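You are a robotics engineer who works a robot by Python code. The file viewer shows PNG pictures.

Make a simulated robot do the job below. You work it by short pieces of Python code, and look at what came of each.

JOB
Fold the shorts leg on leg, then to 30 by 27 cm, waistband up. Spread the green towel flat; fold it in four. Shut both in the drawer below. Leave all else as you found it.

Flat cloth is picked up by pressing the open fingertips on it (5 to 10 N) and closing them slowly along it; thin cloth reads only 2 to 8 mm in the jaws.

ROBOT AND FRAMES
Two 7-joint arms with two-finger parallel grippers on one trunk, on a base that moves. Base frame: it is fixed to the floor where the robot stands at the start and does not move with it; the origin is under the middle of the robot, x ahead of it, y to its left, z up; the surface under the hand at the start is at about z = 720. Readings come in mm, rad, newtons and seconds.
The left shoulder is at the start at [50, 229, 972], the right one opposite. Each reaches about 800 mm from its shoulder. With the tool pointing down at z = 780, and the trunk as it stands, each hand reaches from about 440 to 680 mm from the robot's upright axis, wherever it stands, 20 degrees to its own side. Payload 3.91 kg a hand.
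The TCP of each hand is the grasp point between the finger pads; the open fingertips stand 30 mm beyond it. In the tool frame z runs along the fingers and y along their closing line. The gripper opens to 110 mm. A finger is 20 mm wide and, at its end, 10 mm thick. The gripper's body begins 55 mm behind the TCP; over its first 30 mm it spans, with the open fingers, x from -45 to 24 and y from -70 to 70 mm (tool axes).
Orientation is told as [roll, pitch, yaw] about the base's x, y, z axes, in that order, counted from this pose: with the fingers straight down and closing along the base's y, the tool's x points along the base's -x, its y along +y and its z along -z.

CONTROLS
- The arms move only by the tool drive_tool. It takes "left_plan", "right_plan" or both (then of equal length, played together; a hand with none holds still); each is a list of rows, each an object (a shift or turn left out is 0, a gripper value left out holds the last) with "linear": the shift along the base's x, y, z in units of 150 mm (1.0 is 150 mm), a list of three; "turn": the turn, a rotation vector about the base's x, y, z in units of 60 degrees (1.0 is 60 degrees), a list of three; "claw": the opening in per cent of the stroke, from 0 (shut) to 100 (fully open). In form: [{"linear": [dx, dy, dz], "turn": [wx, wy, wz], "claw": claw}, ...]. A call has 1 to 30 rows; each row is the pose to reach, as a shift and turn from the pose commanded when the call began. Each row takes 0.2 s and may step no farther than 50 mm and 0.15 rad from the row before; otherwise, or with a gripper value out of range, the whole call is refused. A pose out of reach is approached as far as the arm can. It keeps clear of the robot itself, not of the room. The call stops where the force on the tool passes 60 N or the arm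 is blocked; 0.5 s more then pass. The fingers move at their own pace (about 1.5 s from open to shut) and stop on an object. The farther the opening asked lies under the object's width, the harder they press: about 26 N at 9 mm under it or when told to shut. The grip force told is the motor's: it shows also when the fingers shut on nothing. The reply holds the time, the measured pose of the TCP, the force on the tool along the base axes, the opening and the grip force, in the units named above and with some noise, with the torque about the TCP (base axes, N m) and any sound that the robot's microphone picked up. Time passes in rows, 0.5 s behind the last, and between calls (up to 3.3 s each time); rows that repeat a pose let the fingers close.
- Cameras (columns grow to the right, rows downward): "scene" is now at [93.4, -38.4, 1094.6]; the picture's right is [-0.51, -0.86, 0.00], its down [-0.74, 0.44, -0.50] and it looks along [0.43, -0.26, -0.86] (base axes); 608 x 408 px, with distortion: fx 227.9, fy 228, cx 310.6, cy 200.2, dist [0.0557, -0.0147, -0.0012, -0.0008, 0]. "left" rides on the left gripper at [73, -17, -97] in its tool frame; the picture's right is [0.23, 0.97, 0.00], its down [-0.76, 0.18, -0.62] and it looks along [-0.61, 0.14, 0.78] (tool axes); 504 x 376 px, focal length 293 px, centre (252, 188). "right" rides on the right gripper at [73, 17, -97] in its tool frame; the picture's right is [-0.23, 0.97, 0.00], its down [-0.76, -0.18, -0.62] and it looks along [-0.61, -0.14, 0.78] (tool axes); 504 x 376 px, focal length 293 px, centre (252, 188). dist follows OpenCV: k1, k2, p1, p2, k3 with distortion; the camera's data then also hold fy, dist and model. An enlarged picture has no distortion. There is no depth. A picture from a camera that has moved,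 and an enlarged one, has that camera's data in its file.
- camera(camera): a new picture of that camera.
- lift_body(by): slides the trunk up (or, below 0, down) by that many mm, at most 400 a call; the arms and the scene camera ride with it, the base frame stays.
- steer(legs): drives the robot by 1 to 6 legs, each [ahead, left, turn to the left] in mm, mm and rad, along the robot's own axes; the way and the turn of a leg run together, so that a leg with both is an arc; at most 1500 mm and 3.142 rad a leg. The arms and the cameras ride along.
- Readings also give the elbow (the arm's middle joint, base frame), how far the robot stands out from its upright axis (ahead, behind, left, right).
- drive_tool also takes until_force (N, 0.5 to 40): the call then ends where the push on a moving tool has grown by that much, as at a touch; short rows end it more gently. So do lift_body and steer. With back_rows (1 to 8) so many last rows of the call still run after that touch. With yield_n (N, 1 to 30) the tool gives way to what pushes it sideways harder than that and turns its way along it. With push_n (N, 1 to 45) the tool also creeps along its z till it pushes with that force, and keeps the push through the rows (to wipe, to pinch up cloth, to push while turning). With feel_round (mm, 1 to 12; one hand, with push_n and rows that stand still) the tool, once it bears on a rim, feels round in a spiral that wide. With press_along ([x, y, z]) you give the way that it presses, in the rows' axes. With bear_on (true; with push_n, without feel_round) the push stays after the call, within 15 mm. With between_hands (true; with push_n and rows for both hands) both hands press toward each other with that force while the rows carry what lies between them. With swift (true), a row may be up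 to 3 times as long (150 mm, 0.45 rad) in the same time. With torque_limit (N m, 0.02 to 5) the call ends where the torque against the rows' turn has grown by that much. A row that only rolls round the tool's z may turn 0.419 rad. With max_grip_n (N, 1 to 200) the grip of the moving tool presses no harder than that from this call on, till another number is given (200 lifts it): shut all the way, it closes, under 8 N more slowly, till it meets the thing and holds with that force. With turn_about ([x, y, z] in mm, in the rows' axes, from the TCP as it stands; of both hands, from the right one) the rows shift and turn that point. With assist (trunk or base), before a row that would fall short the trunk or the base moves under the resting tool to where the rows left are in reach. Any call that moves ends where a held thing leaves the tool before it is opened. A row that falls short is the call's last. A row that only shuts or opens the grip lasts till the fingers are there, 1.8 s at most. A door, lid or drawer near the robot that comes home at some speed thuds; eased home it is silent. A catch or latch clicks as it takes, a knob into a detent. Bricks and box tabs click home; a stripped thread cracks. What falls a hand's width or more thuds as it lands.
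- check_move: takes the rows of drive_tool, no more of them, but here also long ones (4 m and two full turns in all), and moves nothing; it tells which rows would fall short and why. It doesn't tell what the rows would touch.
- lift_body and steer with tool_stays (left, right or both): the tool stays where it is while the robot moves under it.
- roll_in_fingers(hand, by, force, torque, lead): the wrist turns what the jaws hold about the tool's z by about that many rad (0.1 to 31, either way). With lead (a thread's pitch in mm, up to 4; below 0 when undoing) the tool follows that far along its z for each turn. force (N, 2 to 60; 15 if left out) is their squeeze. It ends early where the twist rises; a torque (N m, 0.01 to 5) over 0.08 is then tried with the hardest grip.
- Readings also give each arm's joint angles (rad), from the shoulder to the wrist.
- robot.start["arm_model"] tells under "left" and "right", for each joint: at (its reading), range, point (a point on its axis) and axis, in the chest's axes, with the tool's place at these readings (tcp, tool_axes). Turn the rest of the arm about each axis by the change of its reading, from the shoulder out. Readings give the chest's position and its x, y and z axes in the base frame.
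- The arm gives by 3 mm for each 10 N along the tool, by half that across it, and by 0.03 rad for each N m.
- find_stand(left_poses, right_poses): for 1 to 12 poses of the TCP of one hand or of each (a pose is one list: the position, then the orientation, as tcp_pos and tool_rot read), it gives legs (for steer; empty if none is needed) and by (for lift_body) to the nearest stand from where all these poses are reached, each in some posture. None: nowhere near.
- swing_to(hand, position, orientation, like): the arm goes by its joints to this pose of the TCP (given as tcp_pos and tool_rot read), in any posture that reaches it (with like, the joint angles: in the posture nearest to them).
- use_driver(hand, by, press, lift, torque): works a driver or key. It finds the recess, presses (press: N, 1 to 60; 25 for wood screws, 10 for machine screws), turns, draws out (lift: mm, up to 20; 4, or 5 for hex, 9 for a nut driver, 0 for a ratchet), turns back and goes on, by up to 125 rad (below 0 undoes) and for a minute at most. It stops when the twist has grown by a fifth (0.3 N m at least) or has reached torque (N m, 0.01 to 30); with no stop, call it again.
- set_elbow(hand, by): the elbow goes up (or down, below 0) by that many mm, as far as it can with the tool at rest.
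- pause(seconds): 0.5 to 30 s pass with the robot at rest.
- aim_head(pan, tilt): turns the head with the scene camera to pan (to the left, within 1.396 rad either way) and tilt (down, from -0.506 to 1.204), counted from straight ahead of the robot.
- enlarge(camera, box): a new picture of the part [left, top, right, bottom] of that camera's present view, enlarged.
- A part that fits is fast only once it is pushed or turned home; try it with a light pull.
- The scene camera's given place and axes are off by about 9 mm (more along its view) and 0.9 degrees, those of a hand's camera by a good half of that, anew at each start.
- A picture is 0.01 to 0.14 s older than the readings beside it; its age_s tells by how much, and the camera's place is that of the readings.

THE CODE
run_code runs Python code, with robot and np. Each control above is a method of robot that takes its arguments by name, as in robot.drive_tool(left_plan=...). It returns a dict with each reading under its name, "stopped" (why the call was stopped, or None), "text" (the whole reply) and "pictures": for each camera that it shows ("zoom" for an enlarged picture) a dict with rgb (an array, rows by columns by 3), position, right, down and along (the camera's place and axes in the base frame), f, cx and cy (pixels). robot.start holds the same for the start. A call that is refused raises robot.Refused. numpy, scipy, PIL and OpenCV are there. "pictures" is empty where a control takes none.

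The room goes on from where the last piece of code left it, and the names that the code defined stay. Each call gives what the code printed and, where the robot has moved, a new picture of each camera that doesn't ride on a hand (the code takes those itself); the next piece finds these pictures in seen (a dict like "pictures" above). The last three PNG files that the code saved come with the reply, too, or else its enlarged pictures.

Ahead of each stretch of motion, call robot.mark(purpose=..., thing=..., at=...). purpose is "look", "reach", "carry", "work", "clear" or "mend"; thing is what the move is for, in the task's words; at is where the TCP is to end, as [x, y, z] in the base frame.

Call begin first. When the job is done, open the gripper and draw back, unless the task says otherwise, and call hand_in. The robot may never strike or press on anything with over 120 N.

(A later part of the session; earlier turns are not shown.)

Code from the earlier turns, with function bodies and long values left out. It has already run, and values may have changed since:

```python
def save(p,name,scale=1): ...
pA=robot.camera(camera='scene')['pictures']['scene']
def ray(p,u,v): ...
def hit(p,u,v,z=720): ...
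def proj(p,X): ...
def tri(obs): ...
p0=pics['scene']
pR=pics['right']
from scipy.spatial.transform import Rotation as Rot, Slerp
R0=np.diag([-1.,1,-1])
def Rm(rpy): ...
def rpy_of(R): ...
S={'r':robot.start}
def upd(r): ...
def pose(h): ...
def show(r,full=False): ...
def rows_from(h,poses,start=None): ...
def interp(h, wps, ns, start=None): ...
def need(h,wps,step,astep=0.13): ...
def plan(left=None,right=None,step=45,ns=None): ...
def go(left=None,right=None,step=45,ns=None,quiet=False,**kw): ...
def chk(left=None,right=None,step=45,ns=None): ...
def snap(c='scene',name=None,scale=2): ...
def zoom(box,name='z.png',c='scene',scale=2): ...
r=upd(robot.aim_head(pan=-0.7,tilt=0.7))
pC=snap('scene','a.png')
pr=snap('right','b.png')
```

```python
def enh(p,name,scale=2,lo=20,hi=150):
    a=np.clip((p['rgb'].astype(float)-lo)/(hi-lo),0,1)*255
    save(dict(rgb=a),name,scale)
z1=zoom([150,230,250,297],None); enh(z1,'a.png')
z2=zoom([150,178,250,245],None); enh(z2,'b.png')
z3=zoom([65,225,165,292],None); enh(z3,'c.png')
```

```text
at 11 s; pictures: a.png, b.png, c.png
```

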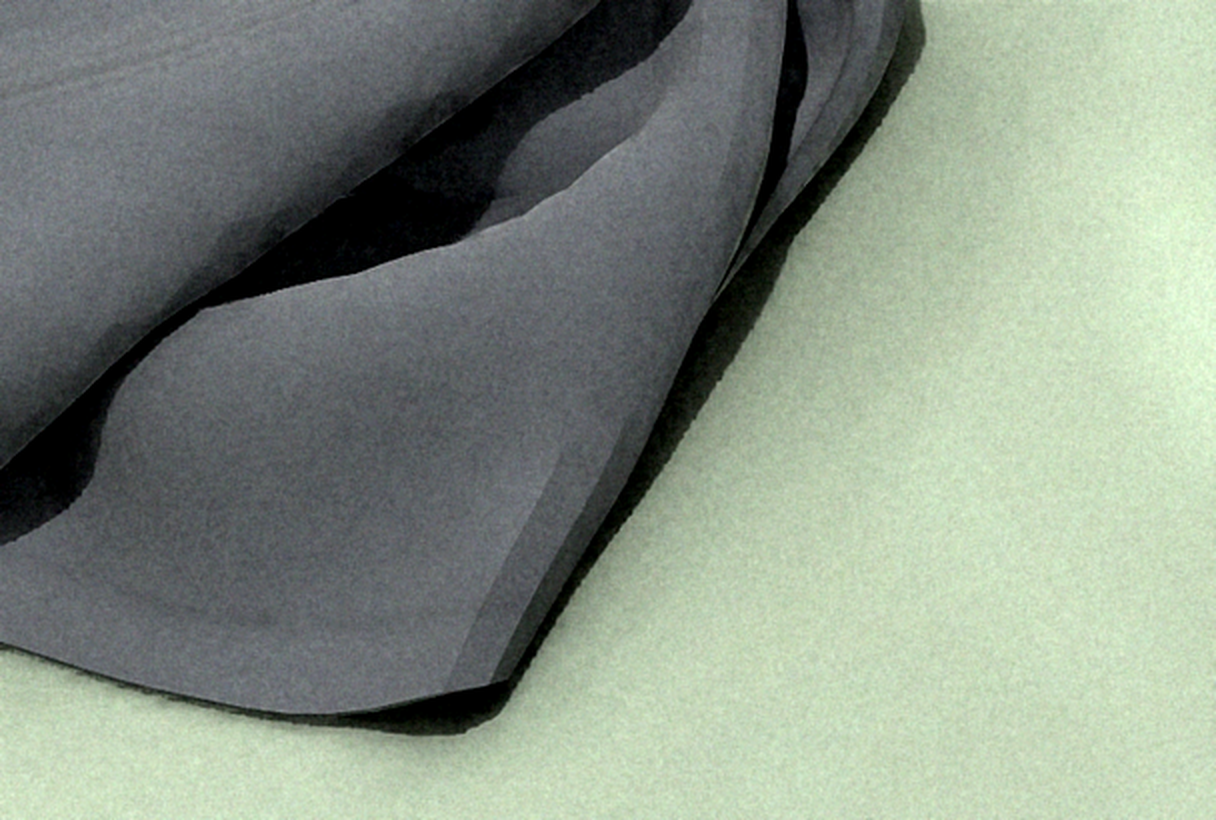

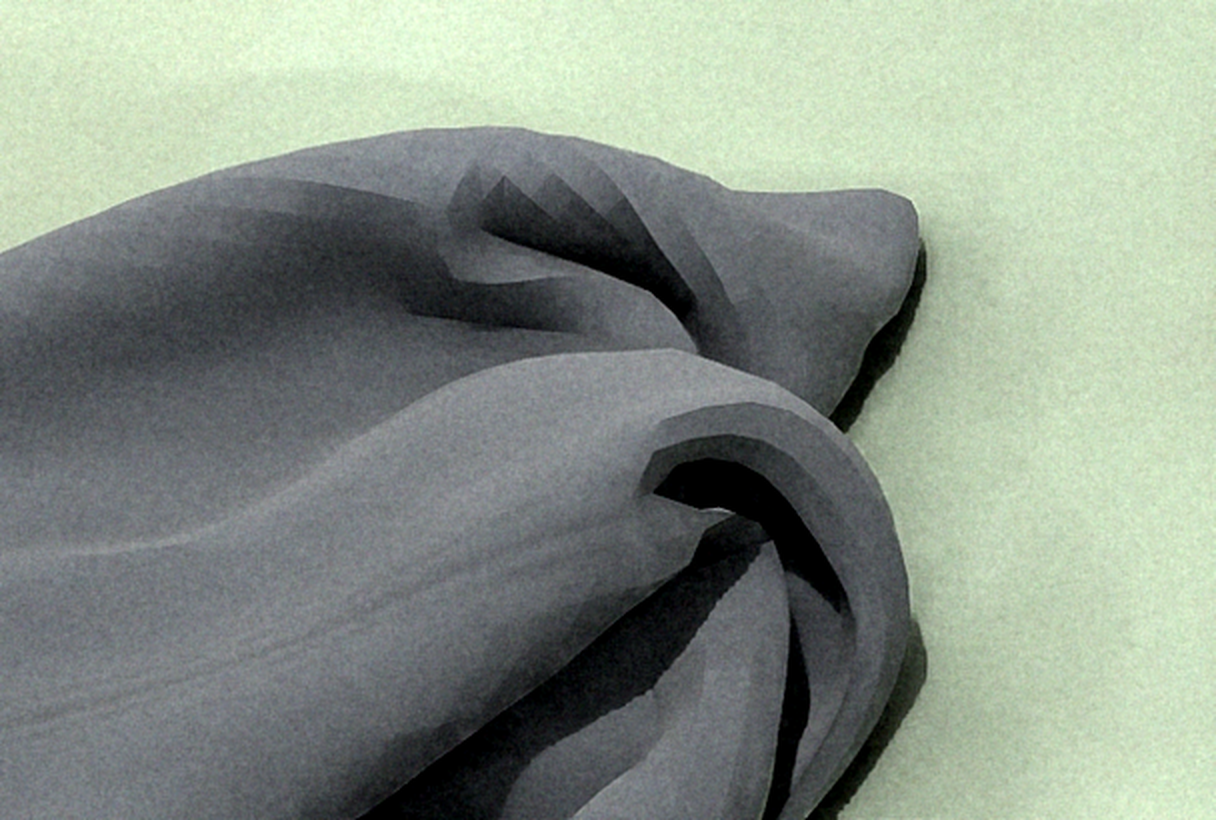

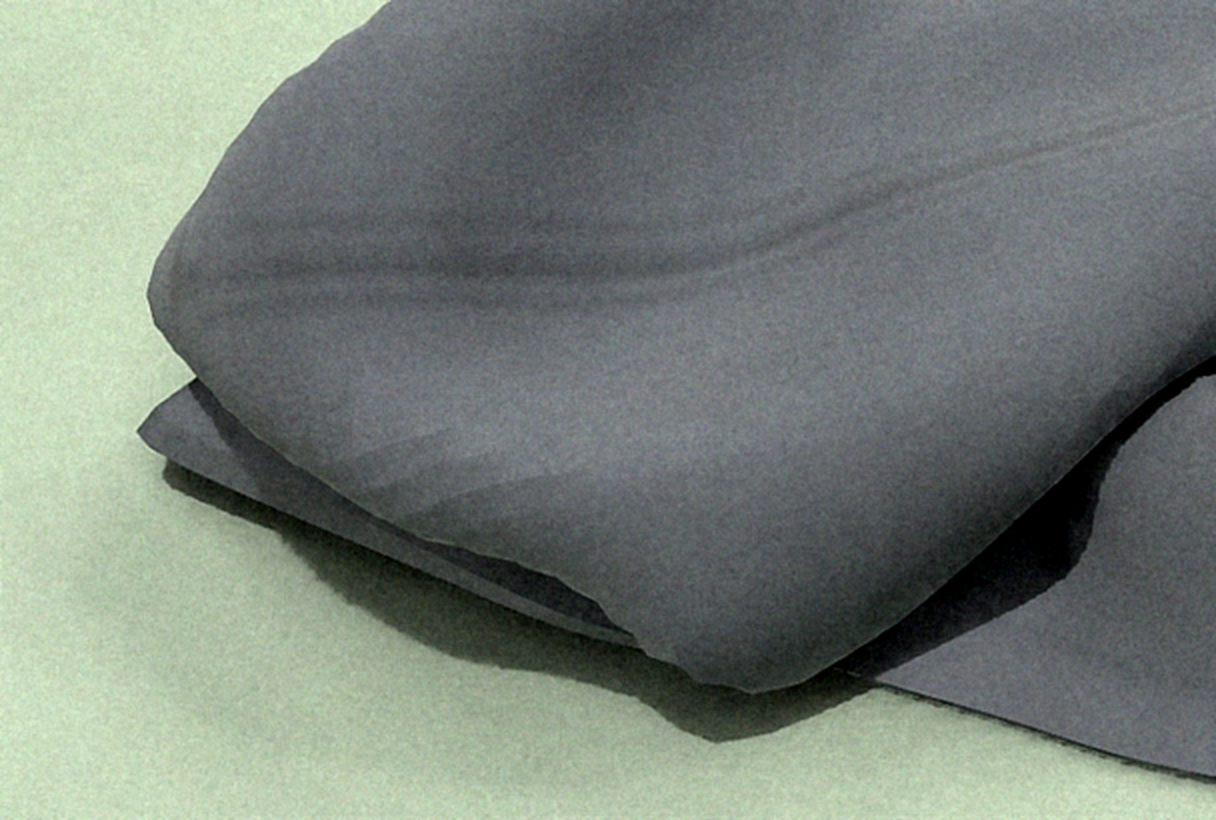

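```python
r=upd(robot.aim_head(pan=0.0,tilt=0.8))
pD=snap('scene')
print(proj(pD,[[420,-286,715],[631,-136,715],[641,-457,715]]))
zD=zoom([225,110,425,245],None); enh(zD,'a.png')
chk(left=[([470,-20,900],[0,0,-1.0],None)])
```

```text
[[326.64380555 229.84201475]
 [269.59988156 169.37982156]
 [383.02978    166.96312898]]
every row is in reach
at 12 s; pictures: scene, a.png
```

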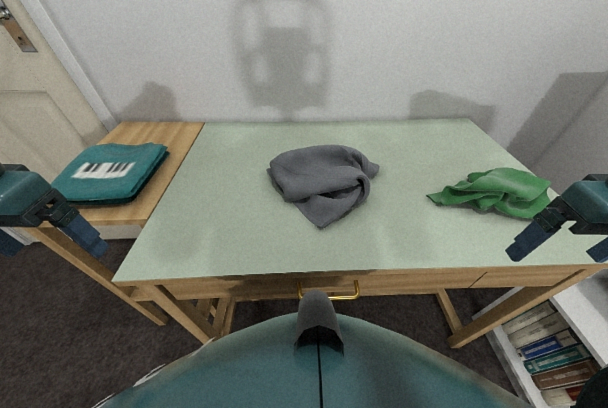

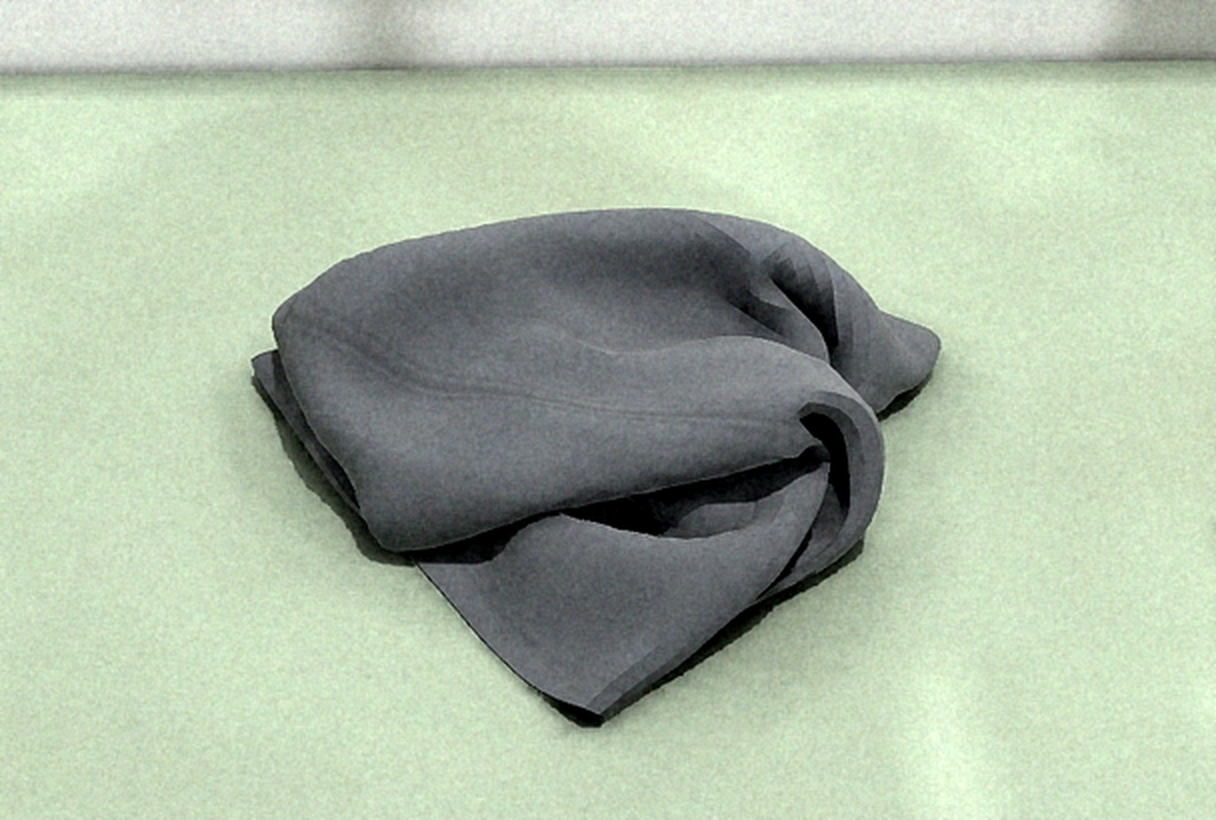

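```python
def Rt(yaw=0,tilt=0,roll=0):
    # yaw about z, fingers leaning 'tilt' toward the hand's heading (away from its camera), roll about the heading
    return Rot.from_euler('z',yaw).as_matrix()@Rot.from_euler('y',-tilt).as_matrix()@Rot.from_euler('x',roll).as_matrix()@R0
robot.mark(purpose="reach",thing="shorts waistband",at=[520,-50,870])
go(left=[([520,-50,870],Rt(-1.2,0.25),None)])
l1=snap('left'); enh(l1,'a.png',2.4,10,170)
print(proj(l1,[[420,-286,715],[631,-136,715],[641,-457,715]]))
```

```text
t 14.5 stopped: None
  left [519.6 -50.4 870.7] [ 0.004 -0.246 -1.206] F [0.0, 0.2, 0.0] open 110.1 g 0.0 elb [287. 178. 958.]
  right [ 296.6 -620.3  849.9] [-0.004  0.004 -0.012] F [-0.1, 0.1, -0.3] open 110.1 g 0.1 elb [  42. -772. 1082.]
  base [-1.6, -254.5, -0.006] chest [-0.4, -250.5, 977.7]
  > left joints allow a turn about the tool's z of: [2.443, -3.316]
[[ 72.09485084 147.09403434]
 [299.65054603 150.46544176]
 [188.66020307 252.36437572]]
at 14 s; pictures: scene, a.png
```

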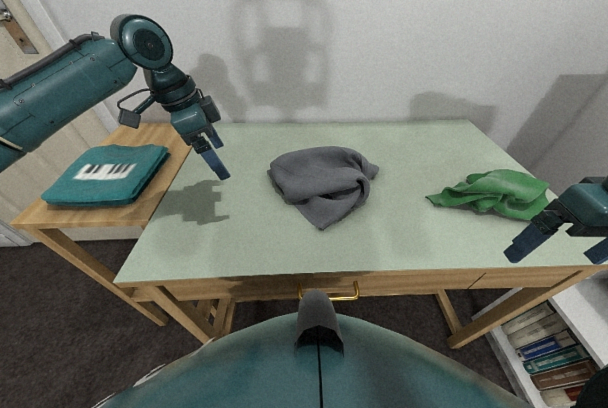

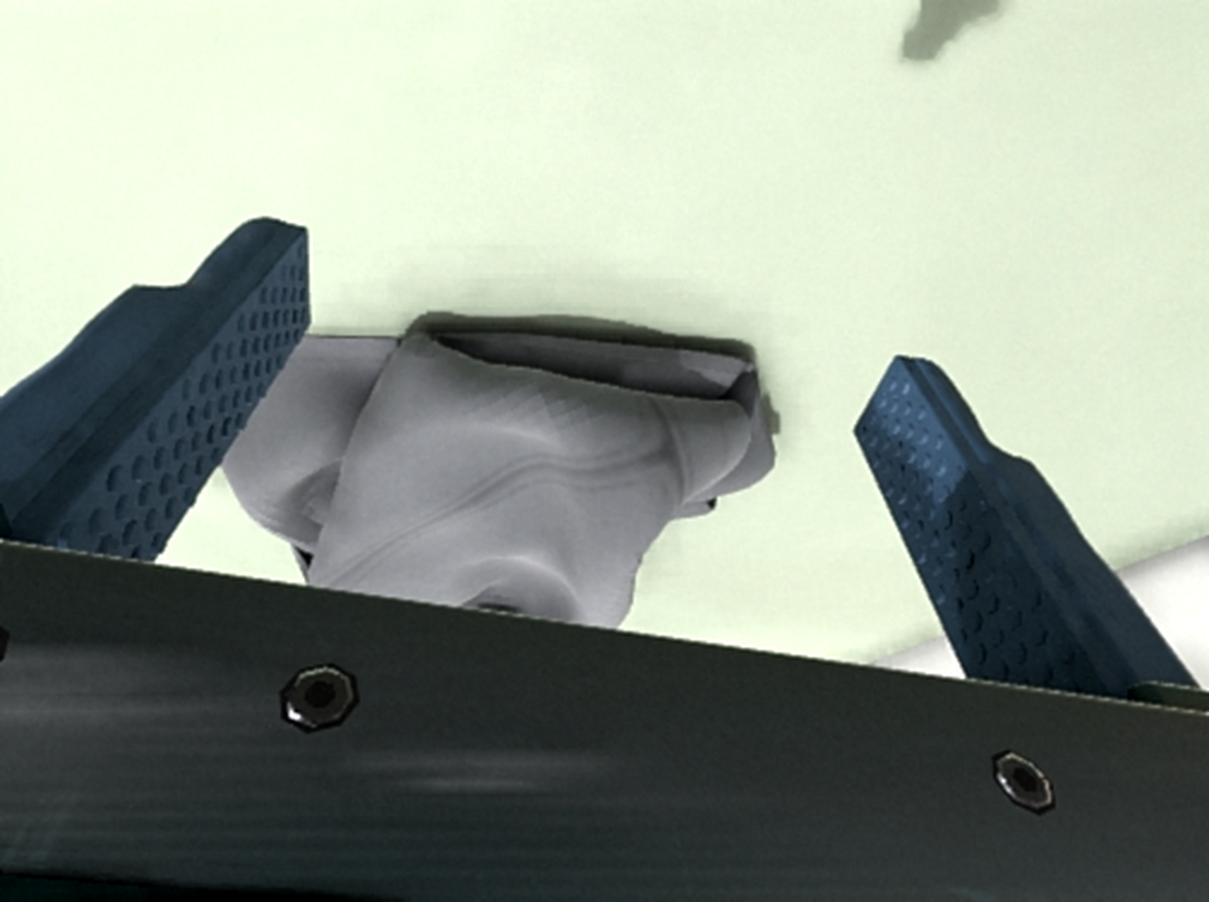

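```python
l1z=zoom([220,120,350,225],None,'left'); enh(l1z,'a.png',2.4,10,170)
l1y=zoom([130,110,340,267],None,'left'); enh(l1y,'b.png',2.4,10,170)
```

```text
at 14 s; pictures: a.png, b.png
```

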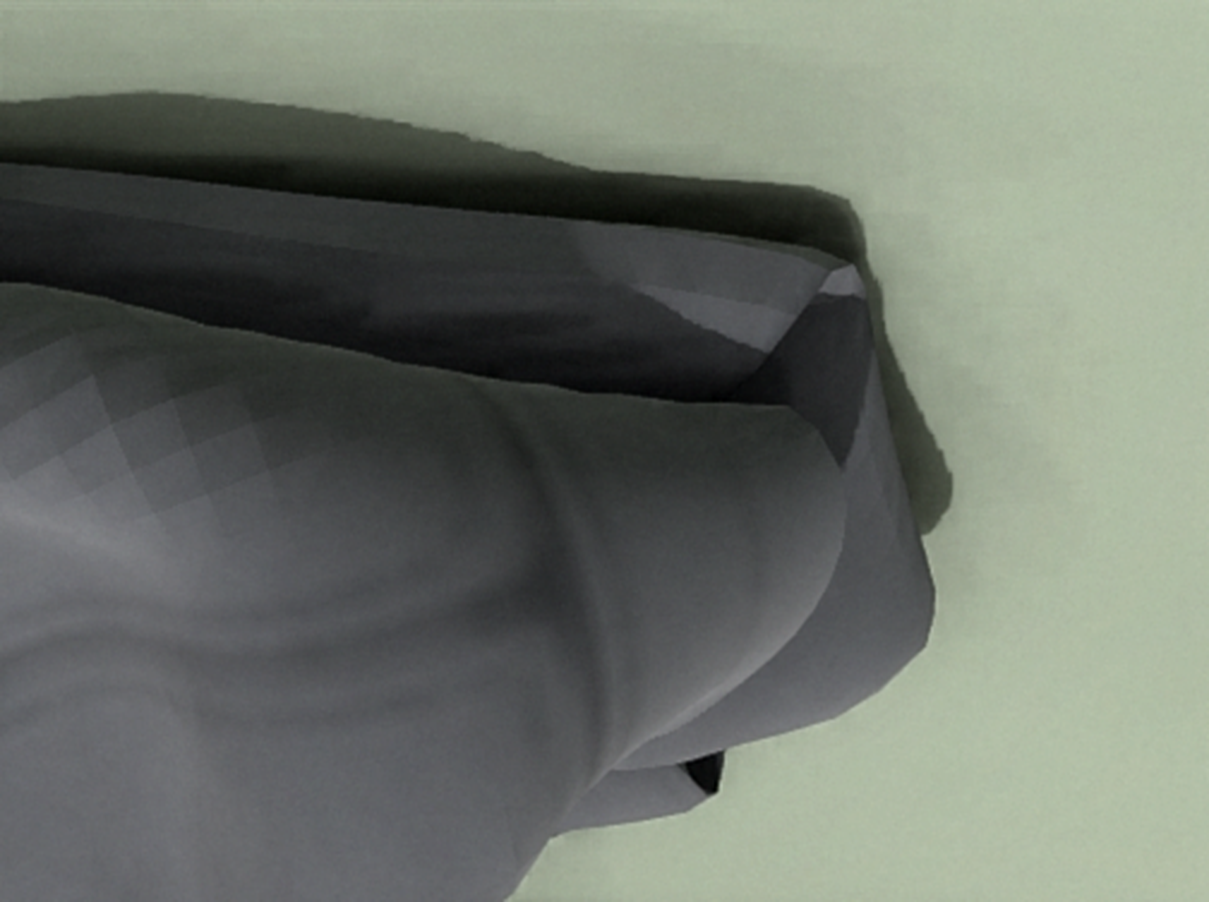

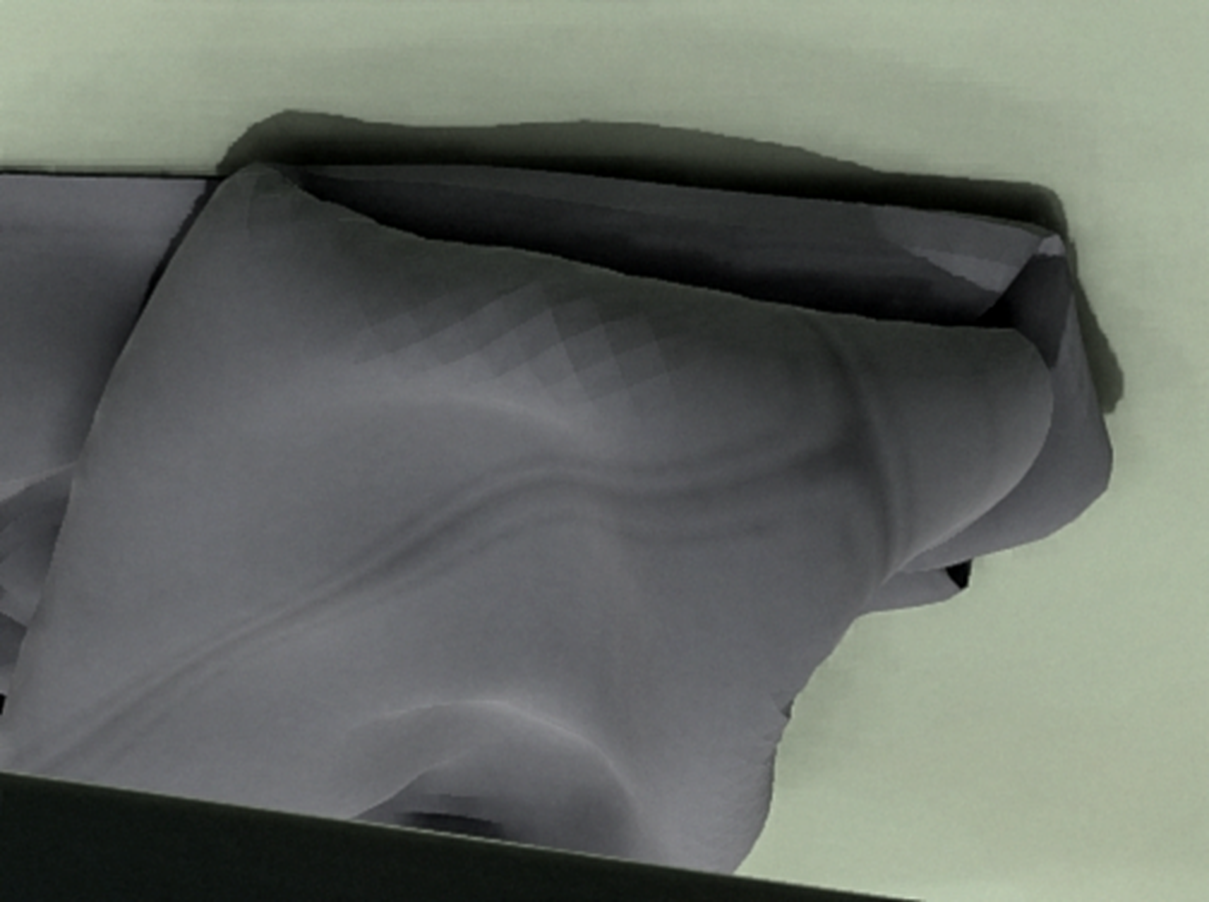

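```python
def res(obs):
    X=tri(obs); return X.round(1),[ (proj(p,X)[0]-[u,v]).round(1) for p,u,v in obs]
print('W1',res([(l1z,855/2.4,268/2.4),(zD,252/2,357/2),(z3,138/2,432/2)]))
print('seam/band',res([(l1z,560/2.4,590/2.4),(zD,296/2,316/2),(z3,195/2,275/2)]))
print('fold corner',res([(l1y,255/2.4,166/2.4),(zD,392/2,550/2),(z3,750/2,692/2)]))
for z in (715,725,735): print(z,[hit(l1z,u/2.4,v/2.4,z).round() for u,v in [(855,268),(930,600),(715,790),(730,400),(845,205)]])
print('shadow corner', res([(l1z,845/2.4,200/2.4),(z3,165/2,472/2)]))
pD2=snap('scene')
for z in (705,720): print([hit(pD2,u,v,z).round() for u,v in [(114,281),(204,122),(470,119),(600,264),(320,274)]])
```

```text
W1 (array([ 643.9, -127.6,  710.5]), [array([ -2.6, -10.6]), array([ 3.4, -4.2]), array([-5.7,  5.1])])
seam/band (array([ 617.4, -156.6,  755.7]), [array([ -5.1, -16.6]), array([ 3.8, -6.3]), array([-6.2,  4.6])])
fold corner (array([ 510.7, -201.2,  716.1]), [array([-0.2, -1.3]), array([ 2.6, -3.7]), array([-2.3, 10.2])])
715 [array([ 644., -128.,  715.]), array([ 701., -172.,  715.]), array([ 709., -230.,  715.]), array([ 648., -156.,  715.]), array([ 636., -120.,  715.])]
725 [array([ 637., -121.,  725.]), array([ 691., -163.,  725.]), array([ 699., -219.,  725.]), array([ 641., -148.,  725.]), array([ 629., -114.,  725.])]
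735 [array([ 629., -114.,  735.]), array([ 681., -154.,  735.]), array([ 689., -208.,  735.]), array([ 633., -140.,  735.]), array([ 622., -107.,  735.])]
shadow corner (array([ 644.6, -128.3,  701.1]), [array([-0.5, -1.2]), array([ 0.2, -1.2])])
[array([317., 111., 705.]), array([929., 144., 705.]), array([ 945., -847.,  705.]), array([ 351., -808.,  705.]), array([ 326., -269.,  705.])]
[array([309.,  98., 720.]), array([900., 130., 720.]), array([ 915., -825.,  720.]), array([ 343., -788.,  720.]), array([ 318., -268.,  720.])]
at 14 s; pictures: none, as the robot has not moved
```

```python
robot.mark(purpose="reach",thing="shorts waistband corner",at=[645,-90,785])
w=[([645,-90,785],Rt(-1.6,0.5),60)]
chk(left=w)
go(left=w)
l2=snap('left'); enh(l2,'a.png',2.4,10,170)
print(proj(l2,[[644,-128,710],[617,-157,756]]))
```

```text
every row is in reach
t 15.9 stopped: None
  left [645.5 -89.7 783.6] [-0.007 -0.502 -1.595] F [0.0, 0.0, -0.1] open 66.0 g 0.1 elb [351.  44. 938.]
  right [ 296.6 -620.4  849.8] [-0.004  0.005 -0.012] F [0.0, 0.1, -0.1] open 110.1 g 0.1 elb [  42. -772. 1082.]
  base [-1.6, -254.5, -0.006] chest [-0.3, -250.6, 977.7]
  > left joints allow a turn about the tool's z of: [1.571, -4.363]
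[[251.77885232 102.17996296]
 [195.68060798 178.01877341]]
at 16 s; pictures: scene, a.png
```

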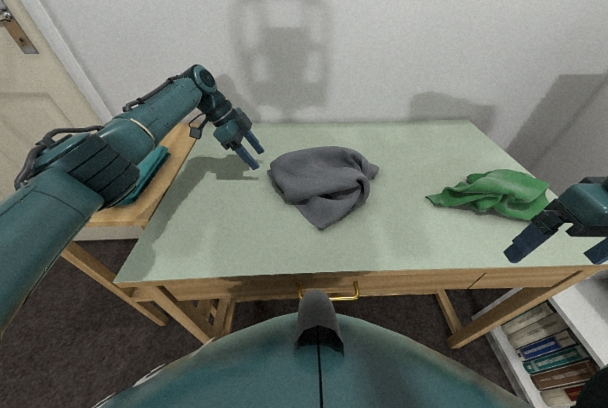

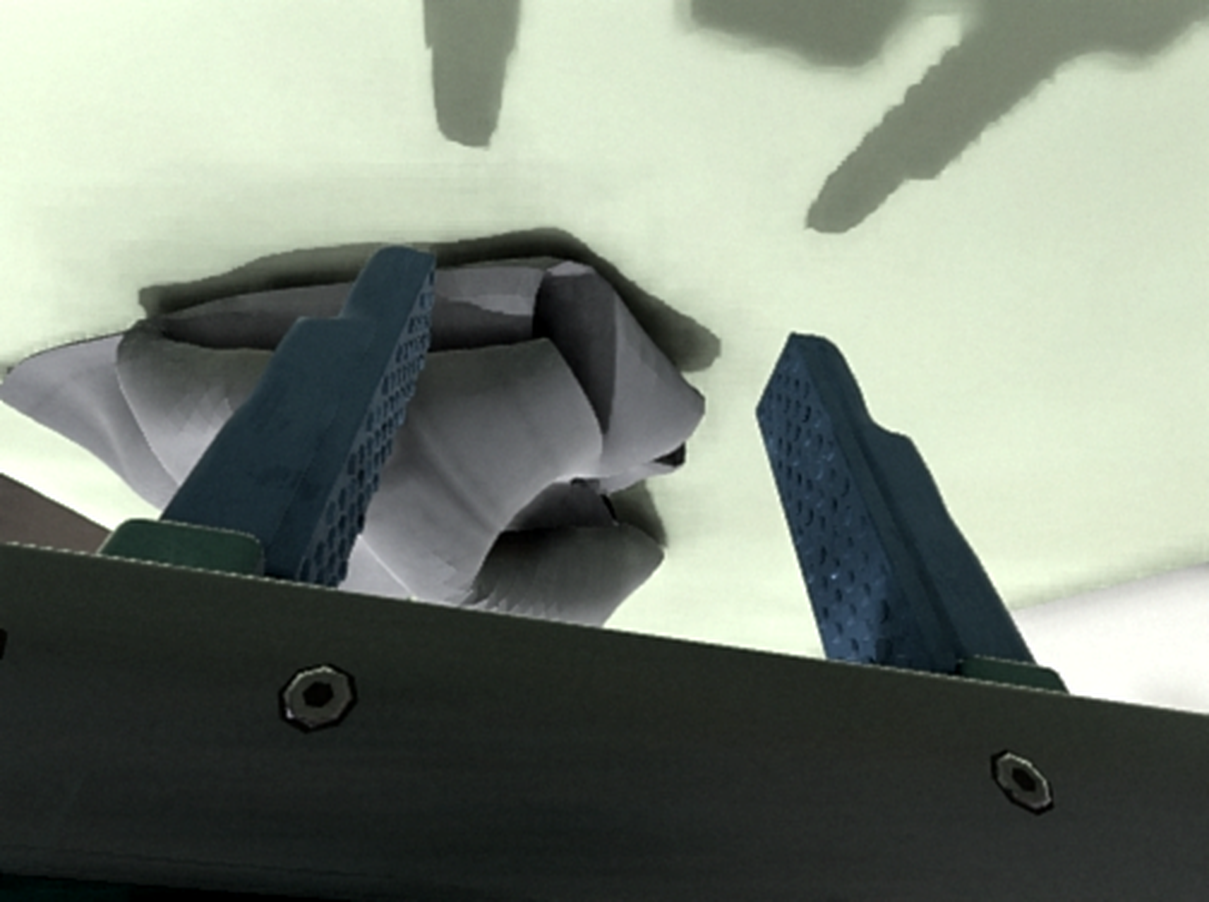

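```python
l2z=zoom([170,85,320,235],None,'left'); print(l2z['rgb'].shape); enh(l2z,'a.png',2.4,10,140)
def px(p,q,u,v): # pixel of zoom p
    pass
```

```text
(376, 504, 3)
at 16 s; pictures: a.png
```

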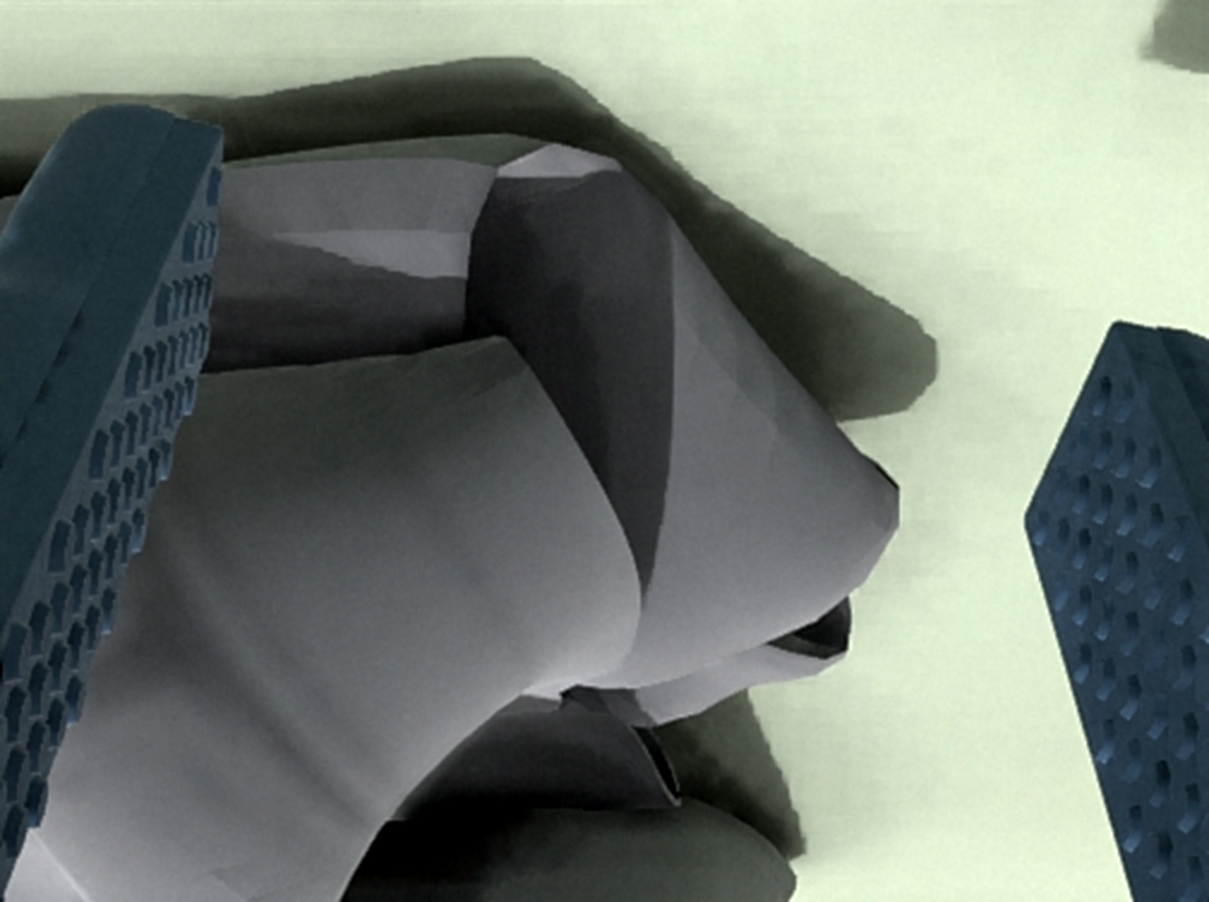

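```python
print('W1',res([(l1z,853/2.4,265/2.4),(l2z,550/2.4,146/2.4)]))
print('shadow',res([(l1z,845/2.4,198/2.4),(l2z,535/2.4,62/2.4)]))
print('back pt',res([(l1z,935/2.4,598/2.4),(l2z,897/2.4,490/2.4)]))
print('W2',res([(l1z,717/2.4,792/2.4),(l2z,845/2.4,652/2.4)]))
print('hump',res([(l1z,790/2.4,406/2.4),(l2z,503/2.4,338/2.4)]))
print('hump2',res([(l1z,845/2.4,500/2.4),(l2z,635/2.4,580/2.4)]))
```

```text
W1 (array([ 635.1, -119.2,  725.6]), [array([-0.1, -2.6]), array([1. , 3.3])])
shadow (array([ 632.2, -116.6,  718.1]), [array([-0. , -2.3]), array([0.8, 3. ])])
back pt (array([ 681. , -153.2,  735.7]), [array([0.2, 1.3]), array([-0.5, -1.3])])
W2 (array([ 690.9, -209.6,  733. ]), [array([-0.4, -1. ]), array([0.6, 1.1])])
hump (array([ 633.9, -130.6,  740.9]), [array([-0.4, -2.8]), array([1.2, 3.3])])
hump2 (array([ 646.5, -133.4,  756.6]), [array([ 6.8, 21.7]), array([-12.1, -24.7])])
at 16 s; pictures: none, as the robot has not moved
```

```python
robot.mark(purpose="reach",thing="shorts waistband corner",at=[635,-117,749])
go(left=[([635,-108,762],Rt(-1.6,0.7),40)],ns=[3])
go(left=[([635,-117,755],None,None),([635,-117,738],None,None)],ns=[2,5],until_force=5)
l3=snap('left'); enh(l3,'a.png',2.4,10,170)
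```

```text
t 16.8 stopped: None
  left [ 634.3 -107.6  762. ] [ 0.004 -0.703 -1.601] F [0.1, 0.1, -0.1] open 43.8 g 0.2 elb [340.  62. 904.]
  right [ 296.7 -620.4  849.9] [-0.004  0.004 -0.012] F [0.2, 0.0, -0.1] open 110.1 g 0.0 elb [  42. -772. 1082.]
  base [-1.6, -254.5, -0.006] chest [-0.3, -250.6, 977.7]
  > left joints allow a turn about the tool's z of: [1.571, -4.363]
t 18.7 stopped: stopped in row 7 (left hand): the force on the tool changed by as much as was asked; the commanded pose now lies on the row's line, as far along as the tool got
  left [ 635.2 -117.8  748.7] [ 0.004 -0.702 -1.601] F [-0.1, 0.2, 0.1] open 43.8 g 0.0 elb [341.  53. 899.]
  right [ 296.6 -620.4  849.8] [-0.004  0.005 -0.012] F [0.1, 0.1, -0.1] open 110.1 g 0.1 elb [  42. -772. 1082.]
  base [-1.6, -254.5, -0.006] chest [-0.3, -250.6, 977.7]
  > left joints allow a turn about the tool's z of: [1.571, -4.363]
  > stopped in row 7 (left hand): the force on the tool changed by as much as was asked; the commanded pose now lies on the row's line, as far along as the tool got
at 19 s; pictures: scene, a.png
```

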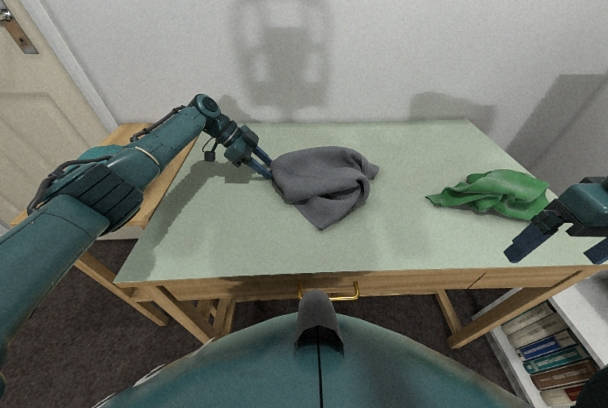

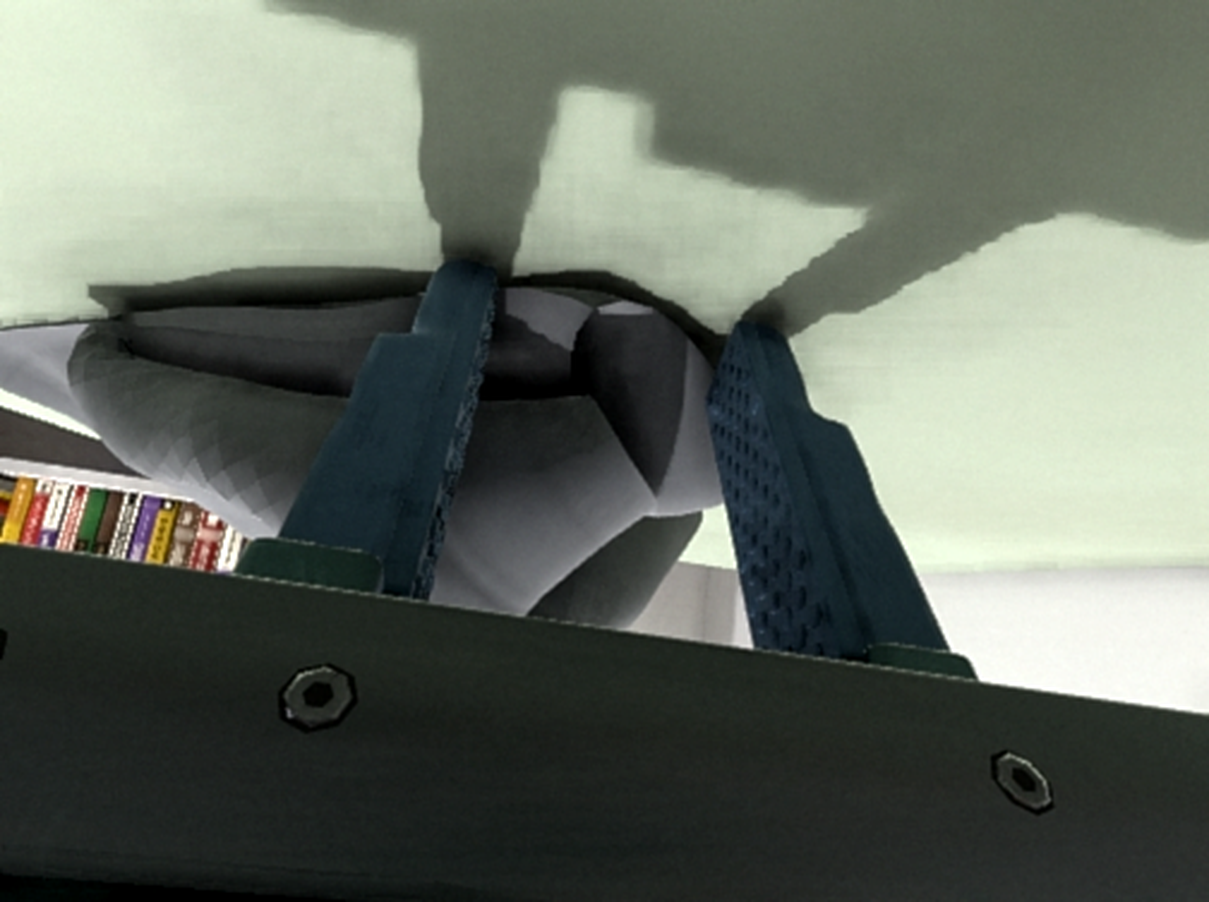

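```python
robot.mark(purpose="reach",thing="shorts waistband corner",at=[635,-121,748])
P,R=pose('left')
w=[(P+[0,-4,-0.5],R,40)]+[(P+[0,-4,-1],R,c) for c in (32,24,16,8,0,0,0)]
go(left=w,ns=[1]*8)
l3=snap('left'); enh(l3,'a.png',2.4,10,170)
```

```text
t 26.7 stopped: None
  left [ 635.3 -121.9  748.5] [ 0.    -0.703 -1.6  ] F [-0.3, 0.5, 2.6] open 4.8 g 3.0 elb [342.  50. 899.]
  right [ 296.5 -620.4  849.9] [-0.004  0.004 -0.012] F [0.3, 0.2, 0.1] open 110.1 g 0.0 elb [  42. -772. 1082.]
  base [-1.6, -254.5, -0.006] chest [-0.5, -250.6, 977.7]
  > left joints allow a turn about the tool's z of: [1.571, -4.363]
at 27 s; pictures: scene, a.png
```

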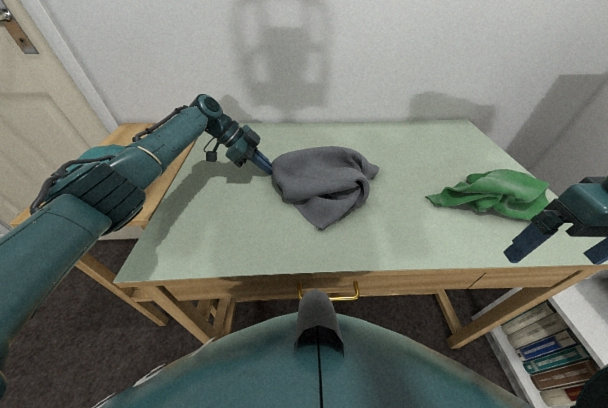

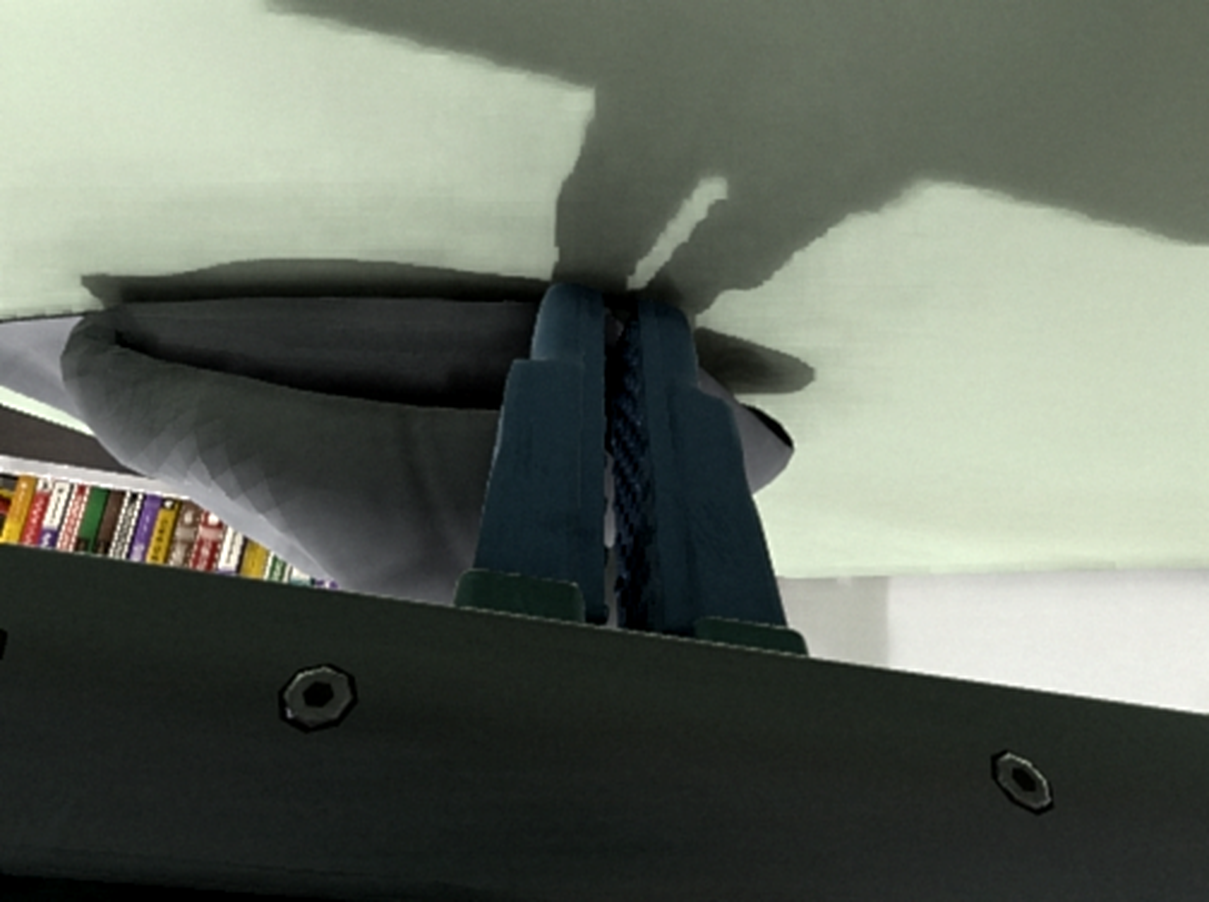

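```python
robot.mark(purpose="work",thing="shorts",at=[590,-60,860])
go(left=[([630,-95,765],None,0),([590,-60,860],None,0)],ns=[3,5])
l4=snap('left'); enh(l4,'a.png',2.4,10,170)
zz=zoom([185,80,425,245],None); enh(zz,'b.png')
```

```text
t 28.7 stopped: None
  left [589.6 -59.8 859. ] [ 0.004 -0.7   -1.601] F [0.1, -0.5, -0.8] open 2.7 g 25.8 elb [313. 136. 923.]
  right [ 296.7 -620.4  849.7] [-0.004  0.005 -0.012] F [-0.1, 0.1, 0.0] open 110.1 g 0.0 elb [  42. -772. 1082.]
  base [-1.6, -254.5, -0.006] chest [-0.3, -250.7, 977.5]
  > left joints allow a turn about the tool's z of: [1.745, -4.189]
at 29 s; pictures: scene, a.png, b.png
```

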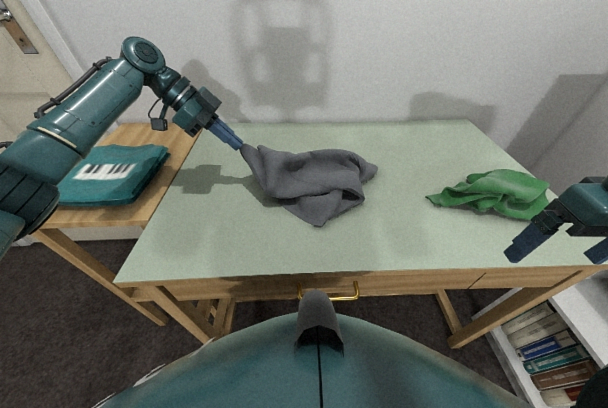

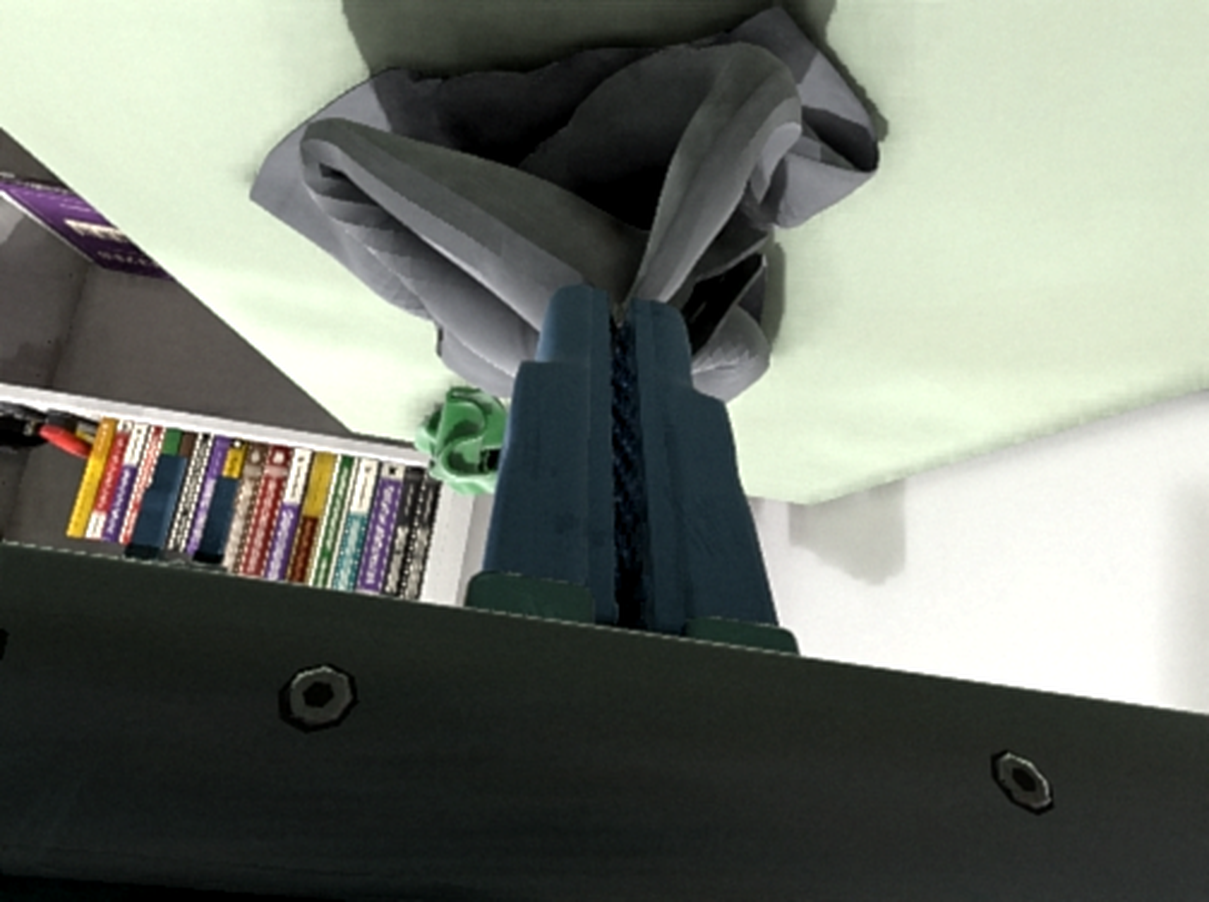

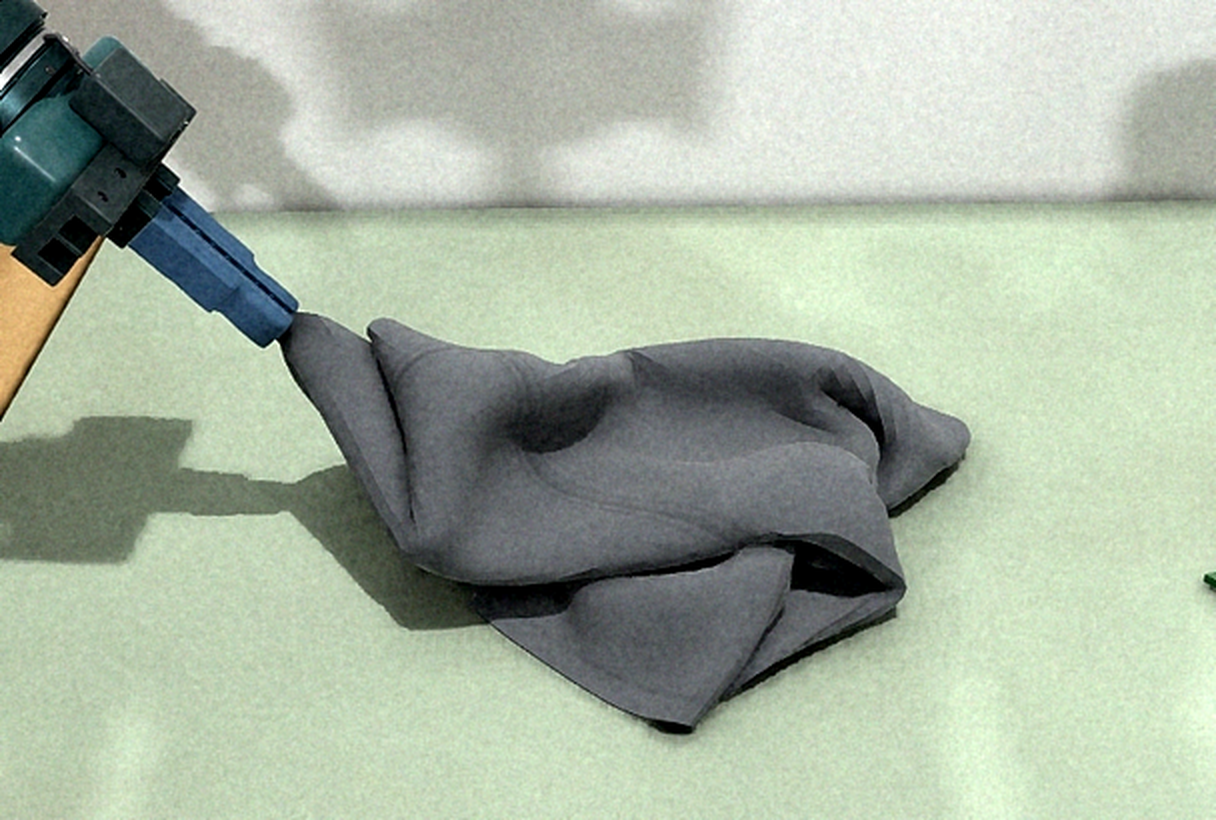

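```python
robot.mark(purpose="work",thing="shorts",at=[500,-110,1120])
w=[([530,-80,1000],Rt(-1.6,0.75),0),([500,-110,1120],Rt(-1.6,0.85),0)]
chk(left=w,step=30)
go(left=w,step=30)
l4=snap('left'); enh(l4,'a.png',2.4,10,170)
zz=zoom([150,0,480,245],None); enh(zz,'b.png')
```

```text
every row is in reach
t 32.0 stopped: None
  left [ 500.5 -109.9 1119.6] [-0.002 -0.852 -1.597] F [0.4, 0.3, -1.9] open 2.7 g 26.2 elb [ 319.  126. 1027.]
  right [ 296.8 -620.4  849.6] [-0.004  0.005 -0.012] F [-0.1, 0.2, 0.0] open 110.1 g 0.0 elb [  42. -772. 1083.]
  base [-1.6, -254.5, -0.006] chest [-0.1, -250.3, 978.3]
  > left joints allow a turn about the tool's z of: [2.443, -3.84]
at 33 s; pictures: scene, a.png, b.png
```

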